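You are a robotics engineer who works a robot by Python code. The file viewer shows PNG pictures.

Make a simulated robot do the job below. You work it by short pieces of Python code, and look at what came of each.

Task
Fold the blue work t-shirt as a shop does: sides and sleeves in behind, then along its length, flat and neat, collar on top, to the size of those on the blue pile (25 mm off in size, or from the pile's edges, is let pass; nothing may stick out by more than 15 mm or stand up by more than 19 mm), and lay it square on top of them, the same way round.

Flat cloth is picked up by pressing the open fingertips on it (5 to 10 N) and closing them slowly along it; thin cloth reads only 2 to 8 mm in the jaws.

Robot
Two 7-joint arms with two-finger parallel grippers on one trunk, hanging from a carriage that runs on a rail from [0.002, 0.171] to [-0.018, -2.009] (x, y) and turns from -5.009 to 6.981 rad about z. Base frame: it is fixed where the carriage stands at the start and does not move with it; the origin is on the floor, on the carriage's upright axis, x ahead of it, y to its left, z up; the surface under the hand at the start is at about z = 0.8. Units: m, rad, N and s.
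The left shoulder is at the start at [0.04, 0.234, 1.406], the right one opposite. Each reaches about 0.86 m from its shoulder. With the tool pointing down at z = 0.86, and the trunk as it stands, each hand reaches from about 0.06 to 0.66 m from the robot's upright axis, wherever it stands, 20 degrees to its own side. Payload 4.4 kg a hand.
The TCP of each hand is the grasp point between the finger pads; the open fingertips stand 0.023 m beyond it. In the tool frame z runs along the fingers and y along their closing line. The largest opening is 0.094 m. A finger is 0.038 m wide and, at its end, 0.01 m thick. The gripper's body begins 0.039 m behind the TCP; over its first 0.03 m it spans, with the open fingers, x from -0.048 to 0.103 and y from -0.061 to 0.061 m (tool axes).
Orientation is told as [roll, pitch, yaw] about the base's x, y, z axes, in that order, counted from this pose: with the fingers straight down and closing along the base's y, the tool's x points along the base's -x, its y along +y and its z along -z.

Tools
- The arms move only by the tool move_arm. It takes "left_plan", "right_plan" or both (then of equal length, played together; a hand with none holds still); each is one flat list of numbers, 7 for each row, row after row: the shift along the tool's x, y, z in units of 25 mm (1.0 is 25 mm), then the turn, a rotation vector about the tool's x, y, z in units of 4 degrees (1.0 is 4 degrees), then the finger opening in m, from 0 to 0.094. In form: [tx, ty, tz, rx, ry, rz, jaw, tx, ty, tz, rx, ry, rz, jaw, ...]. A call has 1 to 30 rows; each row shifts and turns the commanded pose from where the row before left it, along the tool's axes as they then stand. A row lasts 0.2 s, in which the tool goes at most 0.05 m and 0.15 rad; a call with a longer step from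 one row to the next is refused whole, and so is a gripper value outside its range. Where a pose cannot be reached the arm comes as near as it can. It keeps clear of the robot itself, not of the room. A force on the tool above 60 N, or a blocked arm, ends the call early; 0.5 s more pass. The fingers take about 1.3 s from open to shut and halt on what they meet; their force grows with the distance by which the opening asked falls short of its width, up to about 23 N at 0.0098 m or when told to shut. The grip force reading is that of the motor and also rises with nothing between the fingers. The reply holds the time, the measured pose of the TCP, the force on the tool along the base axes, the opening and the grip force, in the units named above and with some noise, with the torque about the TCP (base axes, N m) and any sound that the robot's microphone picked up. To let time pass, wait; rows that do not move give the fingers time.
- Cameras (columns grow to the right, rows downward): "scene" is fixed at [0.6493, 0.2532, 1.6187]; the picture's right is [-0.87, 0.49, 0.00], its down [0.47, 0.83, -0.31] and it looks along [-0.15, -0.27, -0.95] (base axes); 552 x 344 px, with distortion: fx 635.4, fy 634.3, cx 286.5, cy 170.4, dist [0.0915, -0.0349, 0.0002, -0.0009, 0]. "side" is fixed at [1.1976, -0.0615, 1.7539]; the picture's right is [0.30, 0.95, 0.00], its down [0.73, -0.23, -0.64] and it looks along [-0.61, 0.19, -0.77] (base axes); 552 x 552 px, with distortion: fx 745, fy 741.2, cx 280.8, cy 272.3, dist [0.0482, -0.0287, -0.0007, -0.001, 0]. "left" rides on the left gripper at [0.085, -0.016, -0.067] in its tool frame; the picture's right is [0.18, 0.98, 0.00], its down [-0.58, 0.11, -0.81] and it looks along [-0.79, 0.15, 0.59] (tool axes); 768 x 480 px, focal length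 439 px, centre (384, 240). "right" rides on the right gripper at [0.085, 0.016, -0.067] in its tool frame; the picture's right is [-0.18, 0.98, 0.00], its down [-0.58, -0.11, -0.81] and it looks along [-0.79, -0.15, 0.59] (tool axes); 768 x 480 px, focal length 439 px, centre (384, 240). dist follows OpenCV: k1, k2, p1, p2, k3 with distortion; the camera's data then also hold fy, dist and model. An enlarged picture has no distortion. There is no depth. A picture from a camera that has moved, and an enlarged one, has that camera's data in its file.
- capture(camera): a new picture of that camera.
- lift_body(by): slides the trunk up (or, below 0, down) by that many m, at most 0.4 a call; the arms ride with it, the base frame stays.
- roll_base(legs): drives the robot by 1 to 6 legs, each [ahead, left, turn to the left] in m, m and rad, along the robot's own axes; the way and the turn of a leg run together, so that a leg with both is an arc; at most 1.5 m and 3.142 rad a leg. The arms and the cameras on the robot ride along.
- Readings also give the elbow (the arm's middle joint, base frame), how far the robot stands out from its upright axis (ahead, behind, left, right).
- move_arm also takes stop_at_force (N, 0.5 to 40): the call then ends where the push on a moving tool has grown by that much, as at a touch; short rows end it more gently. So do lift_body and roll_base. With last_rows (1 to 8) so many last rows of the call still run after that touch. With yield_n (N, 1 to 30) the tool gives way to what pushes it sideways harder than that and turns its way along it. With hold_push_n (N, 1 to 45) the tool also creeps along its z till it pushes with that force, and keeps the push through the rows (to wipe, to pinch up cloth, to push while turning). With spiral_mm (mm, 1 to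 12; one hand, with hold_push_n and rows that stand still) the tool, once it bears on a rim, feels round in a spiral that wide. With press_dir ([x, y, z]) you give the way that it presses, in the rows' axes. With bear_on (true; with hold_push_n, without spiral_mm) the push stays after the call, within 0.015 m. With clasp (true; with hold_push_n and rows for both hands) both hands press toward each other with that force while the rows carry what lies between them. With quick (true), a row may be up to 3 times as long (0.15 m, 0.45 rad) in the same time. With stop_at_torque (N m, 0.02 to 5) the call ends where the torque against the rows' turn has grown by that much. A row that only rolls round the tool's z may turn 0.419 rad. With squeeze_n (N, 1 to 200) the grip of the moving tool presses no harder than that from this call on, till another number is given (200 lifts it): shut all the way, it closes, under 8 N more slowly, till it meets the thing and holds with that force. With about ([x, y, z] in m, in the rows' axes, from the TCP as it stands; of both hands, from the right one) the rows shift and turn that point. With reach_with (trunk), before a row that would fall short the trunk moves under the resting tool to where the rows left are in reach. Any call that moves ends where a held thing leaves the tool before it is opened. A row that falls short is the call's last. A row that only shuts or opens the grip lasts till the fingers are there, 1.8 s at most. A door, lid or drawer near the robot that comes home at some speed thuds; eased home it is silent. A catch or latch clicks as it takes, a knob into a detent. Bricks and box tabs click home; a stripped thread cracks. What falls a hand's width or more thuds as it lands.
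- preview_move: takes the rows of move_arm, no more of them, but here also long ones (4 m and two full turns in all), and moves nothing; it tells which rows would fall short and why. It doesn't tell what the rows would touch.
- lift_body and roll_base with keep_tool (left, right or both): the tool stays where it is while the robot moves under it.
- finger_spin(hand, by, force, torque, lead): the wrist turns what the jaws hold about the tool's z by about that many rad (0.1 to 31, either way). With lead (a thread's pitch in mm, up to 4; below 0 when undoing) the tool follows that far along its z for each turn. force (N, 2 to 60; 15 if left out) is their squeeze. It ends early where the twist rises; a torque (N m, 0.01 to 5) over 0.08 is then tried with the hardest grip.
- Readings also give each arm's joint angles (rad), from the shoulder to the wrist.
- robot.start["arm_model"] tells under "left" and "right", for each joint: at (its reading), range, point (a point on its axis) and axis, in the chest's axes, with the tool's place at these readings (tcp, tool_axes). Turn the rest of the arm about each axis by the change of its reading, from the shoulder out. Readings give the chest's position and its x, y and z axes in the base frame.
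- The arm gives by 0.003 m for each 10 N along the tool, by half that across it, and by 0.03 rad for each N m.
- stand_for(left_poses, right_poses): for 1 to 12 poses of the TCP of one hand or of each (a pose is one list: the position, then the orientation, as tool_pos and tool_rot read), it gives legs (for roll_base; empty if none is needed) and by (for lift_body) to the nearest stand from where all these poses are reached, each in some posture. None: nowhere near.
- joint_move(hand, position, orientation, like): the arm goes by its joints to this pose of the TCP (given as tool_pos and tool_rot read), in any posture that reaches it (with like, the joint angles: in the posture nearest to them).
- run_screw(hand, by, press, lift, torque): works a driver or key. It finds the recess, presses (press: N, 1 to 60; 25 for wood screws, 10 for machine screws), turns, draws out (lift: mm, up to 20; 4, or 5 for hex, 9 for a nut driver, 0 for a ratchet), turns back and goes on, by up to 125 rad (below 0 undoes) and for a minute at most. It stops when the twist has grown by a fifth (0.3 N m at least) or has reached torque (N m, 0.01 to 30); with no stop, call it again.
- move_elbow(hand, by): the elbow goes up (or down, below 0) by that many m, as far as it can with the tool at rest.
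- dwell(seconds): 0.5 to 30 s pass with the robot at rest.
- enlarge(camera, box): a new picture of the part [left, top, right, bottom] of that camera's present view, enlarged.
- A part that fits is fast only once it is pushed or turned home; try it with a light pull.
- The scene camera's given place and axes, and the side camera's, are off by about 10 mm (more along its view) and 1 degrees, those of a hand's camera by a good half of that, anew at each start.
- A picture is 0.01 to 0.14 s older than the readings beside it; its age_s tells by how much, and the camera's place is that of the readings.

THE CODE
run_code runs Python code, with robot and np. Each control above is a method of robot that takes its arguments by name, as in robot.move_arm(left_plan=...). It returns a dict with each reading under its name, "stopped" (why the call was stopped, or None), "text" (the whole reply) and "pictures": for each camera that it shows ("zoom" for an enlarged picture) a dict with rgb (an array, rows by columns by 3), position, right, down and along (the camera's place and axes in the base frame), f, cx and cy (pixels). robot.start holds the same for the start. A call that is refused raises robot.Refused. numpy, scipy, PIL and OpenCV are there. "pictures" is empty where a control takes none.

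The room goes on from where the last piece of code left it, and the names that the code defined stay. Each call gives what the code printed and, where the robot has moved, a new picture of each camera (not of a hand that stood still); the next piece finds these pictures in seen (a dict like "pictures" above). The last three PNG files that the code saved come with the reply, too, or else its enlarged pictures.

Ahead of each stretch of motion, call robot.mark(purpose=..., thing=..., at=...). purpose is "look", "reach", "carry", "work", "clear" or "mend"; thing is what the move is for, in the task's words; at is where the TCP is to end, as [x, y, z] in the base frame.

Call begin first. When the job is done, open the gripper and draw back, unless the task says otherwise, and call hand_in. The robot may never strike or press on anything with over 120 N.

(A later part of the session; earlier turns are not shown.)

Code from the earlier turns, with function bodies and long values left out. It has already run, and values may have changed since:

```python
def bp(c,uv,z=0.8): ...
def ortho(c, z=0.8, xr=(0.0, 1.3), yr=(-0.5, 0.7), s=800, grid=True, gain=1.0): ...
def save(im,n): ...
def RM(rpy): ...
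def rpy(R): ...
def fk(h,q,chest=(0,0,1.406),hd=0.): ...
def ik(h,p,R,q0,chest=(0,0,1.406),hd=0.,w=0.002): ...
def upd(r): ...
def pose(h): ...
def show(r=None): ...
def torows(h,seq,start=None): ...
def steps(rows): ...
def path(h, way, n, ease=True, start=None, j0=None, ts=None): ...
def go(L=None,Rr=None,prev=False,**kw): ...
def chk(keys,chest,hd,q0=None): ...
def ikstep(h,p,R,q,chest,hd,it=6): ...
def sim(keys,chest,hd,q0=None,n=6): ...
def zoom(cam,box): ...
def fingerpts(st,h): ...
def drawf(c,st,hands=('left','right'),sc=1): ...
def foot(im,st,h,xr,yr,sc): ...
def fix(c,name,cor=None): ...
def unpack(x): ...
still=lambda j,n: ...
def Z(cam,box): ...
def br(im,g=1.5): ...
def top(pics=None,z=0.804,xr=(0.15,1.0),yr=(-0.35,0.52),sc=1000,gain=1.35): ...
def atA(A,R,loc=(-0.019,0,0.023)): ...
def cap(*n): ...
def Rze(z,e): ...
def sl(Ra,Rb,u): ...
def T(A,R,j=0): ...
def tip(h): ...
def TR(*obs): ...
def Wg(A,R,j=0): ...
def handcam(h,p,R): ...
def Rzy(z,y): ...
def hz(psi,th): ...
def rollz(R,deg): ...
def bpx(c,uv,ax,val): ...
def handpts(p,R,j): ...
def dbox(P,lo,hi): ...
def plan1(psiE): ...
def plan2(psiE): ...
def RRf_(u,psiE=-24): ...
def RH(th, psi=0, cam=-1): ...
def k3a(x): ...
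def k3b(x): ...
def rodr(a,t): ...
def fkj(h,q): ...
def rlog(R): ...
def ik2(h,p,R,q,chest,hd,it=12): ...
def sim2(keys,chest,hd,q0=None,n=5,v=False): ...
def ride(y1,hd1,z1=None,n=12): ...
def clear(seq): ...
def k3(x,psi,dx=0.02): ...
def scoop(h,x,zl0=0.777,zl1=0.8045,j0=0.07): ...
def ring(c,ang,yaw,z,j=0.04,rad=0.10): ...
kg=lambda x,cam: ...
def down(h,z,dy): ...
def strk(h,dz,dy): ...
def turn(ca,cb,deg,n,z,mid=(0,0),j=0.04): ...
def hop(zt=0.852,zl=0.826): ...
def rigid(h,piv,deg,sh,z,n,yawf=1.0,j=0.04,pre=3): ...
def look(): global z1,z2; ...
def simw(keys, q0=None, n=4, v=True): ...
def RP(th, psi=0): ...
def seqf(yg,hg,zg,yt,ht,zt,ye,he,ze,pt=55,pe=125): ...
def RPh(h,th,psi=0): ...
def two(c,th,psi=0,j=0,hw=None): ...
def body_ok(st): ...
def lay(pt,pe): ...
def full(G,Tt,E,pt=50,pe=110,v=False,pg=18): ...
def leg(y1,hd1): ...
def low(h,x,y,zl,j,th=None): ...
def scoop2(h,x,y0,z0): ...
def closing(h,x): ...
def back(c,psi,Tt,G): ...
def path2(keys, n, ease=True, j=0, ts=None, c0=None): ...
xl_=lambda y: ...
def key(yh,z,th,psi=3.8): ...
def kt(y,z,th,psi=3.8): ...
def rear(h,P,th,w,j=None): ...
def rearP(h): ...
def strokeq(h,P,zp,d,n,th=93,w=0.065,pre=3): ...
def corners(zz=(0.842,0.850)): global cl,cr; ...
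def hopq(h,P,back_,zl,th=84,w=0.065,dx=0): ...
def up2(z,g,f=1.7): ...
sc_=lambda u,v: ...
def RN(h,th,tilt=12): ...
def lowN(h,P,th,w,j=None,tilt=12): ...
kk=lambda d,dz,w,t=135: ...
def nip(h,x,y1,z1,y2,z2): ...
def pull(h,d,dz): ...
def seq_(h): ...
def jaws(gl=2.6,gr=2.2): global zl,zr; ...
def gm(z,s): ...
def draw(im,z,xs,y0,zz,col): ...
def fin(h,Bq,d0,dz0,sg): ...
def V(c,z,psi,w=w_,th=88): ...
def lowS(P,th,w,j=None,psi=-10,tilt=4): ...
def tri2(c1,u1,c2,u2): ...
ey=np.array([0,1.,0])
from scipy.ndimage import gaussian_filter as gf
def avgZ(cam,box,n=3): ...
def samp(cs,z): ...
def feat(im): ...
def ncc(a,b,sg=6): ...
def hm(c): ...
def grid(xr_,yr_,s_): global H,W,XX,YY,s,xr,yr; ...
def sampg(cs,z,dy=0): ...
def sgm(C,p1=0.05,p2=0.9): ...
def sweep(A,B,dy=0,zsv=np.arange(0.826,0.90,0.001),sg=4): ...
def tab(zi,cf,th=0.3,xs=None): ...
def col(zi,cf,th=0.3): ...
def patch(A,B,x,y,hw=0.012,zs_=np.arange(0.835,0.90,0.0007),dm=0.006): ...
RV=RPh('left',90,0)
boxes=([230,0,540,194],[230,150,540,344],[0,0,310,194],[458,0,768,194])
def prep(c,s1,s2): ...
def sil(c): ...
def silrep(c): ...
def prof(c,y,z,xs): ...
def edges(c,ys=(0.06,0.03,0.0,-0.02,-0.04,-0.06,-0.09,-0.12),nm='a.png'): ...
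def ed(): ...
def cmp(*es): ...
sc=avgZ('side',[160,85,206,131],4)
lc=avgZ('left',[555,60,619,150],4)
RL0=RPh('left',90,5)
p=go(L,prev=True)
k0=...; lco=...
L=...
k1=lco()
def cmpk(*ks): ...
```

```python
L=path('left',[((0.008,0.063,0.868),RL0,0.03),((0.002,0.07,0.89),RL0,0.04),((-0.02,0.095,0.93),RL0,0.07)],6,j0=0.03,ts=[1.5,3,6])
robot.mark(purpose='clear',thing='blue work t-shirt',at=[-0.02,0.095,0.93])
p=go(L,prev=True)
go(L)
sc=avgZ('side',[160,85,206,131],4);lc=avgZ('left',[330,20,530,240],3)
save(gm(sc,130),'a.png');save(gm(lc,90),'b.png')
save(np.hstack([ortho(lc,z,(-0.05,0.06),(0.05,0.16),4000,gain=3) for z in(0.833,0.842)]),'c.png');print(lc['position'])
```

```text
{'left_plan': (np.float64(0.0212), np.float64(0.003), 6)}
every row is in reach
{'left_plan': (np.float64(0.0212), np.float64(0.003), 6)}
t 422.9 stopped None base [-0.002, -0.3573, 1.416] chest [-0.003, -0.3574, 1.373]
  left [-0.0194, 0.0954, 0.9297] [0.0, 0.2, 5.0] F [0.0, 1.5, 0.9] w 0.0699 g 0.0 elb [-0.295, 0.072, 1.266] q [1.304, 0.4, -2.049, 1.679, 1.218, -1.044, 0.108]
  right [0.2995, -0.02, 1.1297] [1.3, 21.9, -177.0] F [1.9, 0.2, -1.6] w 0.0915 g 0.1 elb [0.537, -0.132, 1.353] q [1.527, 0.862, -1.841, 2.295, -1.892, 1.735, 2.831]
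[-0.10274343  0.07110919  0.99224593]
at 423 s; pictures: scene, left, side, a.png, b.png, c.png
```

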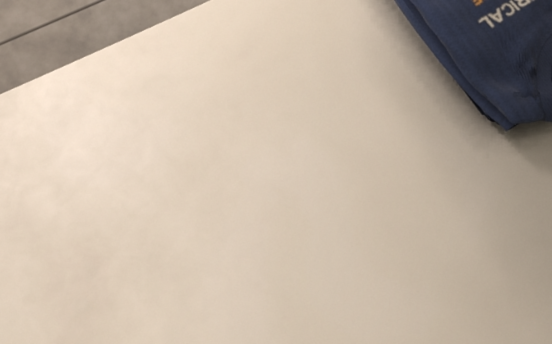

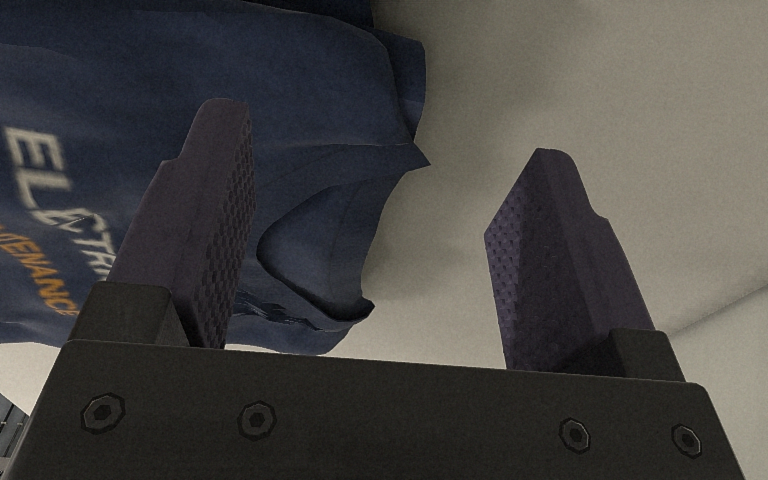

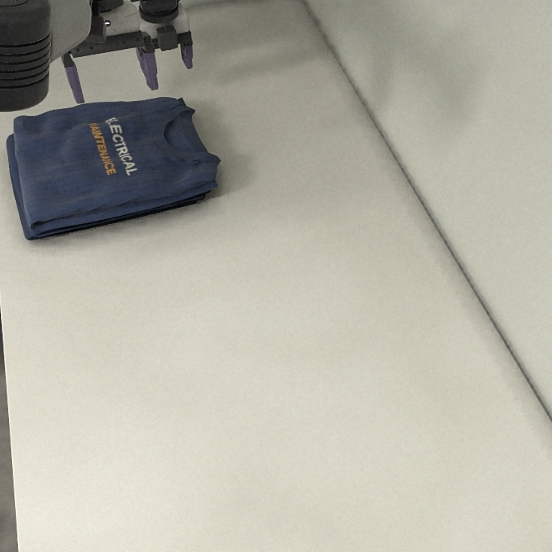

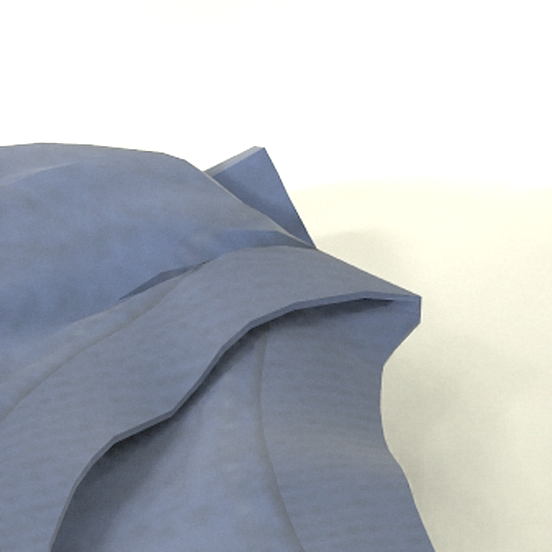

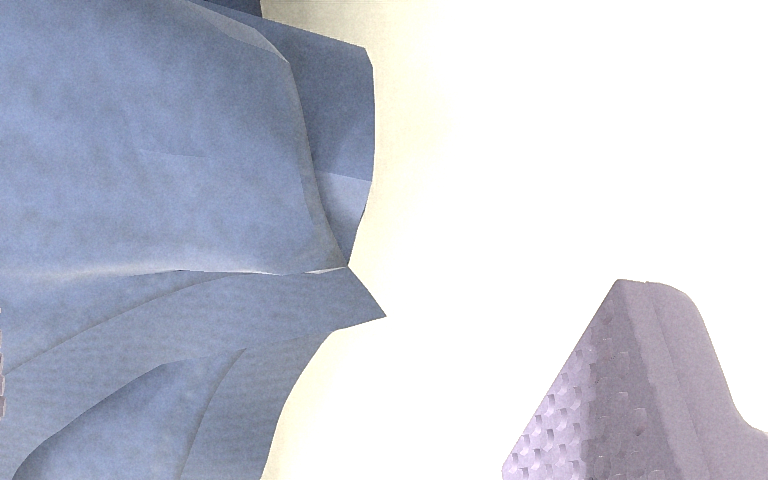

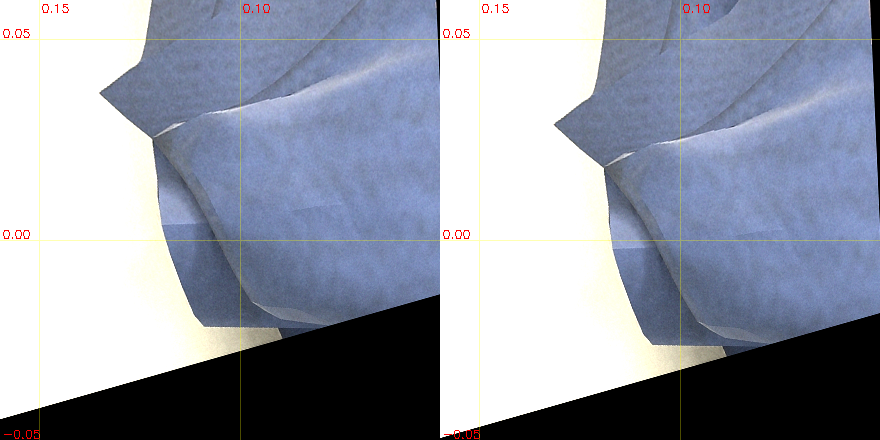

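```python
print('neck tip',tri2(lc,(386,316),sc,(420,297)))
print('collar/seam',tri2(lc,(347,266),sc,(316,248)))
print('hem peak',tri2(lc,(372,181),sc,(264,148)))
print('chest corner',tri2(lc,(289,63),sc,(165,154)),tri2(lc,(289,63),sc,(185,160)))
for z in(0.822,0.827,0.832):print(z,'hem corner',bp(lc,np.array([[365,48.],[372,66]]),z).round(4).tolist())
for z in(0.836,0.841,0.846):print(z,'seam',bp(lc,np.array([[289,63.],[302,110],[315,170]]),z)[:,:2].round(4).tolist())
cr3=avgZ('right',[200,0,600,250],2)
save(np.vstack([ortho(cr3,z,(0.22,0.29),(-0.2,0.16),4000,gain=2.4) for z in(0.837,0.850)]),'a.png')
zs=avgZ('side',[0,50,240,260],2);save(gm(zs,150),'b.png');print(silrep(Z('side',[0,95,130,225])))
```

```text
neck tip (array([0.032 , 0.133 , 0.8385]), 0.0001)
collar/seam (array([0.0185, 0.1192, 0.8415]), 0.0003)
hem peak (array([-0.0045,  0.1159,  0.8453]), 0.0002)
chest corner (array([-0.0175,  0.0966,  0.837 ]), 0.0048) (array([-0.0166,  0.0968,  0.8353]), 0.0076)
0.822 hem corner [[-0.016, 0.1117, 0.822], [-0.013, 0.1142, 0.822]]
0.827 hem corner [[-0.0186, 0.1106, 0.827], [-0.0157, 0.113, 0.827]]
0.832 hem corner [[-0.0211, 0.1094, 0.832], [-0.0183, 0.1117, 0.832]]
0.836 seam [[-0.017, 0.0967], [-0.0091, 0.1014], [0.0023, 0.1075]]
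0.841 seam [[-0.0198, 0.0959], [-0.0121, 0.1005], [-0.001, 0.1063]]
0.846 seam [[-0.0225, 0.0951], [-0.0151, 0.0995], [-0.0044, 0.1051]]
[877. 874. 874. 878. 877. 877. 880. 879. 876. 872.]
at 423 s; pictures: a.png, b.png
```

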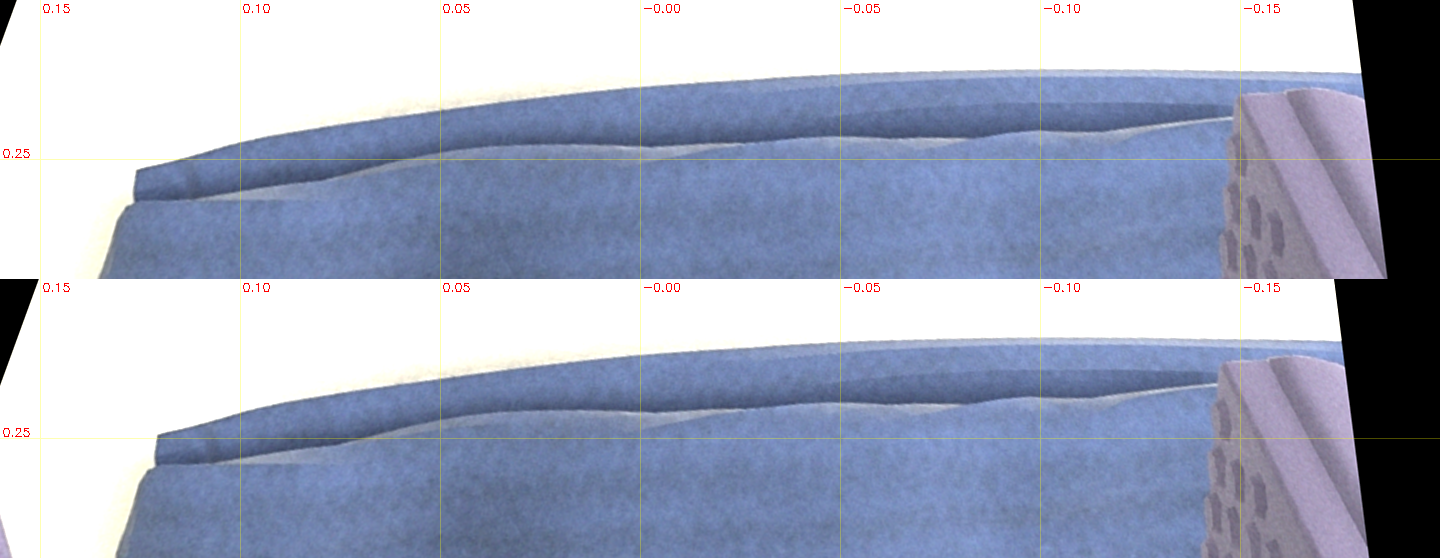

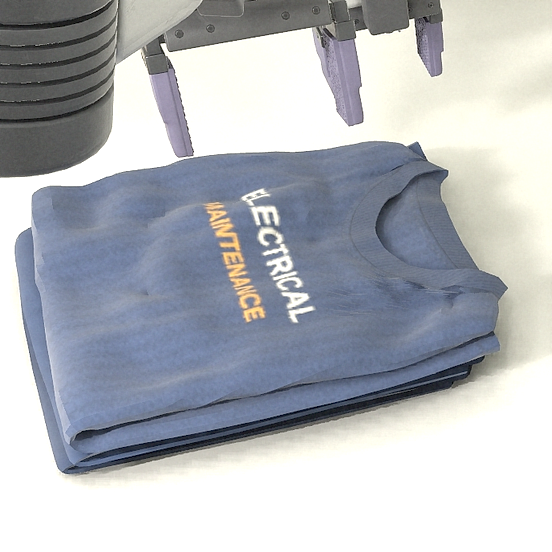

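```python
Y1=[avgZ('left',b,2) for b in boxes+([0,100,310,294],)]
L=path('left',[((-0.02,-0.04,1.15),rodr(ey,np.radians(20))@RV,0.094)],10)
p=go(L,prev=True)
if 'every row' in p['text']:
    robot.mark(purpose='clear',thing='blue work t-shirt',at=[-0.02,-0.04,1.15])
    go(L)
    Y2=[avgZ('left',b,3) for b in ([100,0,320,138],[200,100,420,238],[200,200,420,338],[330,30,550,168],[330,150,550,288])]
    for c in Y1: prep(c,2.5,14)
    for c in Y2: prep(c,2.0,11)
    grid((-0.03,0.28),(-0.22,0.14),1000)
    zi,cf=sweep(Y1,Y2);tab(zi,gf(cf,1));save(col(zi,gf(cf,1)),'a.png')
    cg=avgZ('left',[110,0,570,320],2)
    save(np.hstack([ortho(cg,z,(-0.06,0.30),(-0.25,0.17),1700,gain=2.6) for z in(0.825,0.855)]),'b.png')
    save(gm(Z('side',[0,50,240,260]),150),'c.png')
```

```text
{'left_plan': (np.float64(0.0322), np.float64(0.044), 10)}
every row is in reach
{'left_plan': (np.float64(0.0322), np.float64(0.044), 10)}
t 425.3 stopped None base [-0.002, -0.3573, 1.416] chest [-0.0029, -0.3574, 1.3749]
  left [-0.0199, -0.0399, 1.1498] [0.2, 20.0, -0.2] F [0.0, 2.0, 0.2] w 0.0918 g 0.0 elb [-0.245, 0.093, 1.404] q [1.679, 0.278, -1.913, 2.238, 1.632, -1.567, 0.513]
  right [0.2995, -0.0199, 1.1296] [1.3, 21.9, -176.9] F [2.2, 1.0, -1.4] w 0.0915 g 0.0 elb [0.537, -0.132, 1.354] q [1.524, 0.86, -1.843, 2.293, -1.897, 1.733, 2.831]
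x\y    0.12  0.10  0.08  0.06  0.04  0.02 -0.00 -0.02 -0.04 -0.06 -0.08 -0.10 -0.12 -0.14 -0.16 -0.18 -0.20
 0.25     .     .     .   839     .     .     .     .     .     .     .     .     .     .     .     .     .
 0.23   839   832     .     .     .     .     .     .     .     .     .   828     .     .     .     .     .
 0.21   854   852     .     .     .     .     .     .     .     .     .   835     .     .     .     .     .
 0.19   829   852   851     .     .     .     .     .     .     .   853   834     .     .     .     .     .
 0.17   855   851   849   853     .     .     .     .   845     .   849     .     .     .     .     .     .
 0.15     .   846   847   850     .     .     .     .   859     .     .     .     .     .     .     .     .
 0.13     .   849   845   849     .     .     .   836   859     .     .     .     .     .     .     .     .
 0.11   834   850   846   853     .     .     .   832   860     .     .     .     .     .     .     .     .
 0.09   831   849   846   849     .     .     .   848   857     .     .     .     .     .     .     .     .
 0.07   828   846   845   849     .     .   860   865   871     .     .     .     .     .     .     .     .
 0.05   833   844   845   848     .     .   863     .   863     .     .     .     .     .     .     .     .
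 0.03   842   846   845   849     .   855   859   860     .     .     .     .     .     .     .     .     .
 0.01     .   848   849   850   846   852   858   861     .     .     .     .     .     .     .     .     .
-0.01     .   845   847   847   847   849   856   860     .     .     .     .     .     .     .     .     .
at 425 s; pictures: scene, left, side, a.png, b.png, c.png
```

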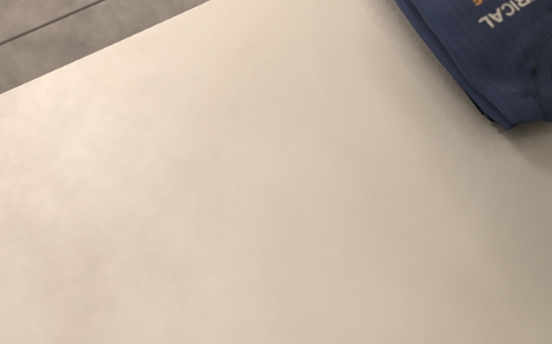

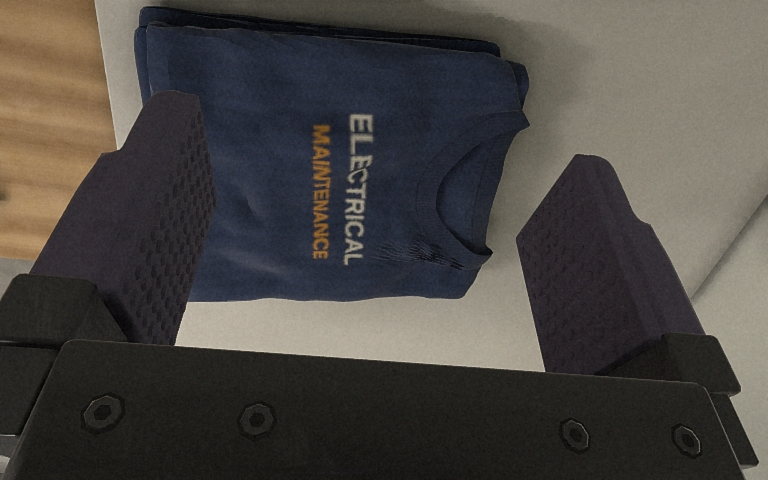

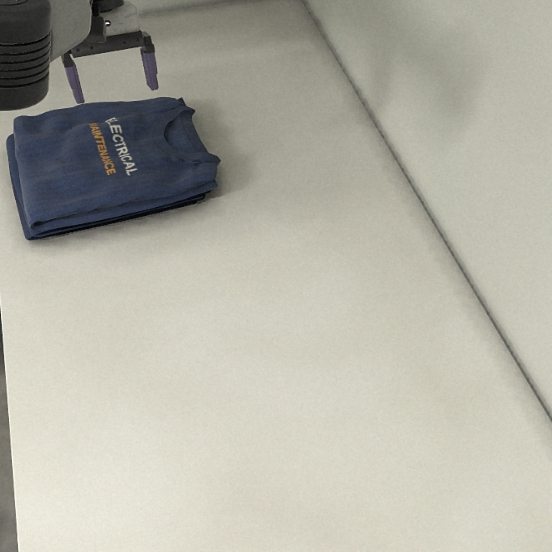

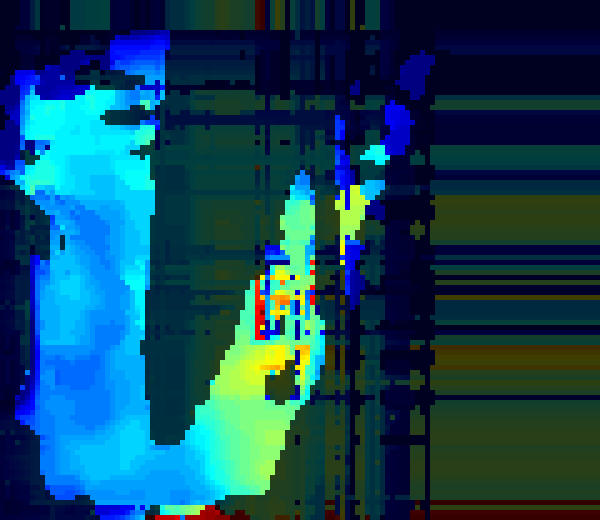

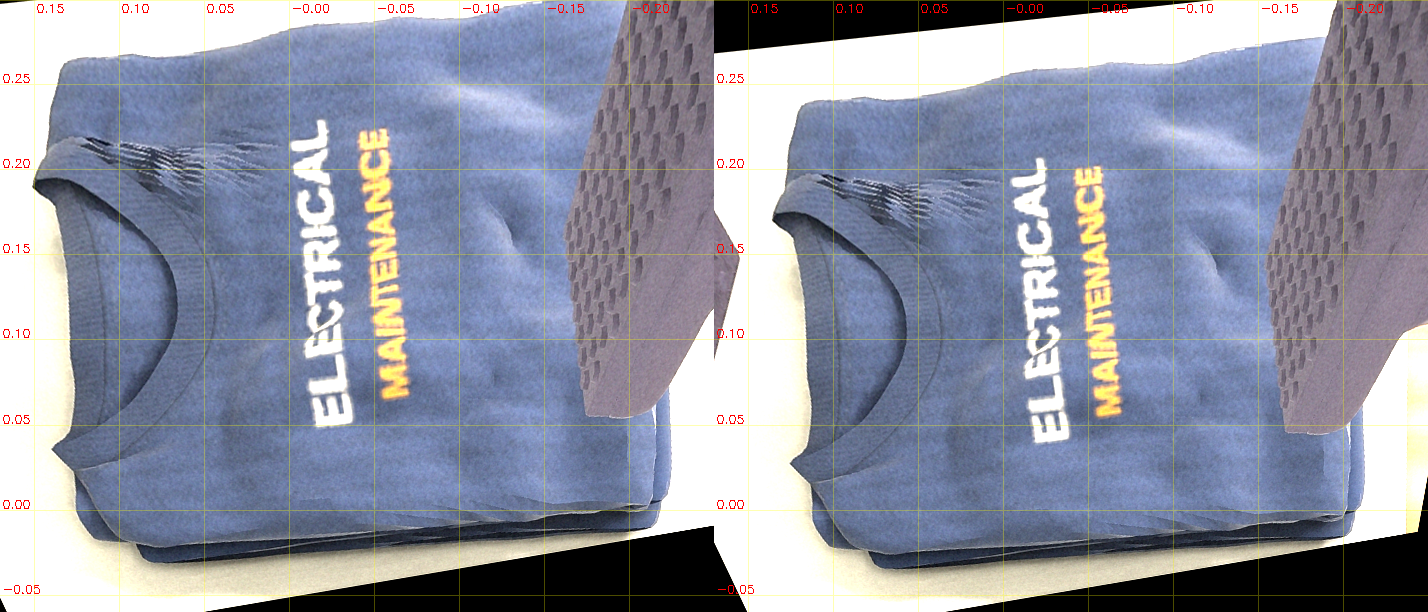

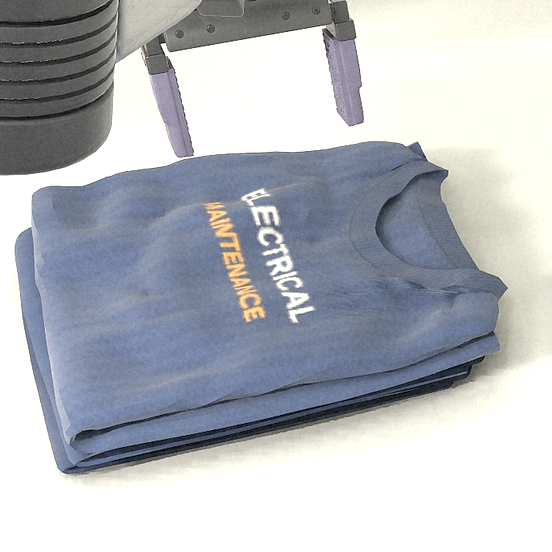

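Request:
hand_in()

```text
Handed in.
```

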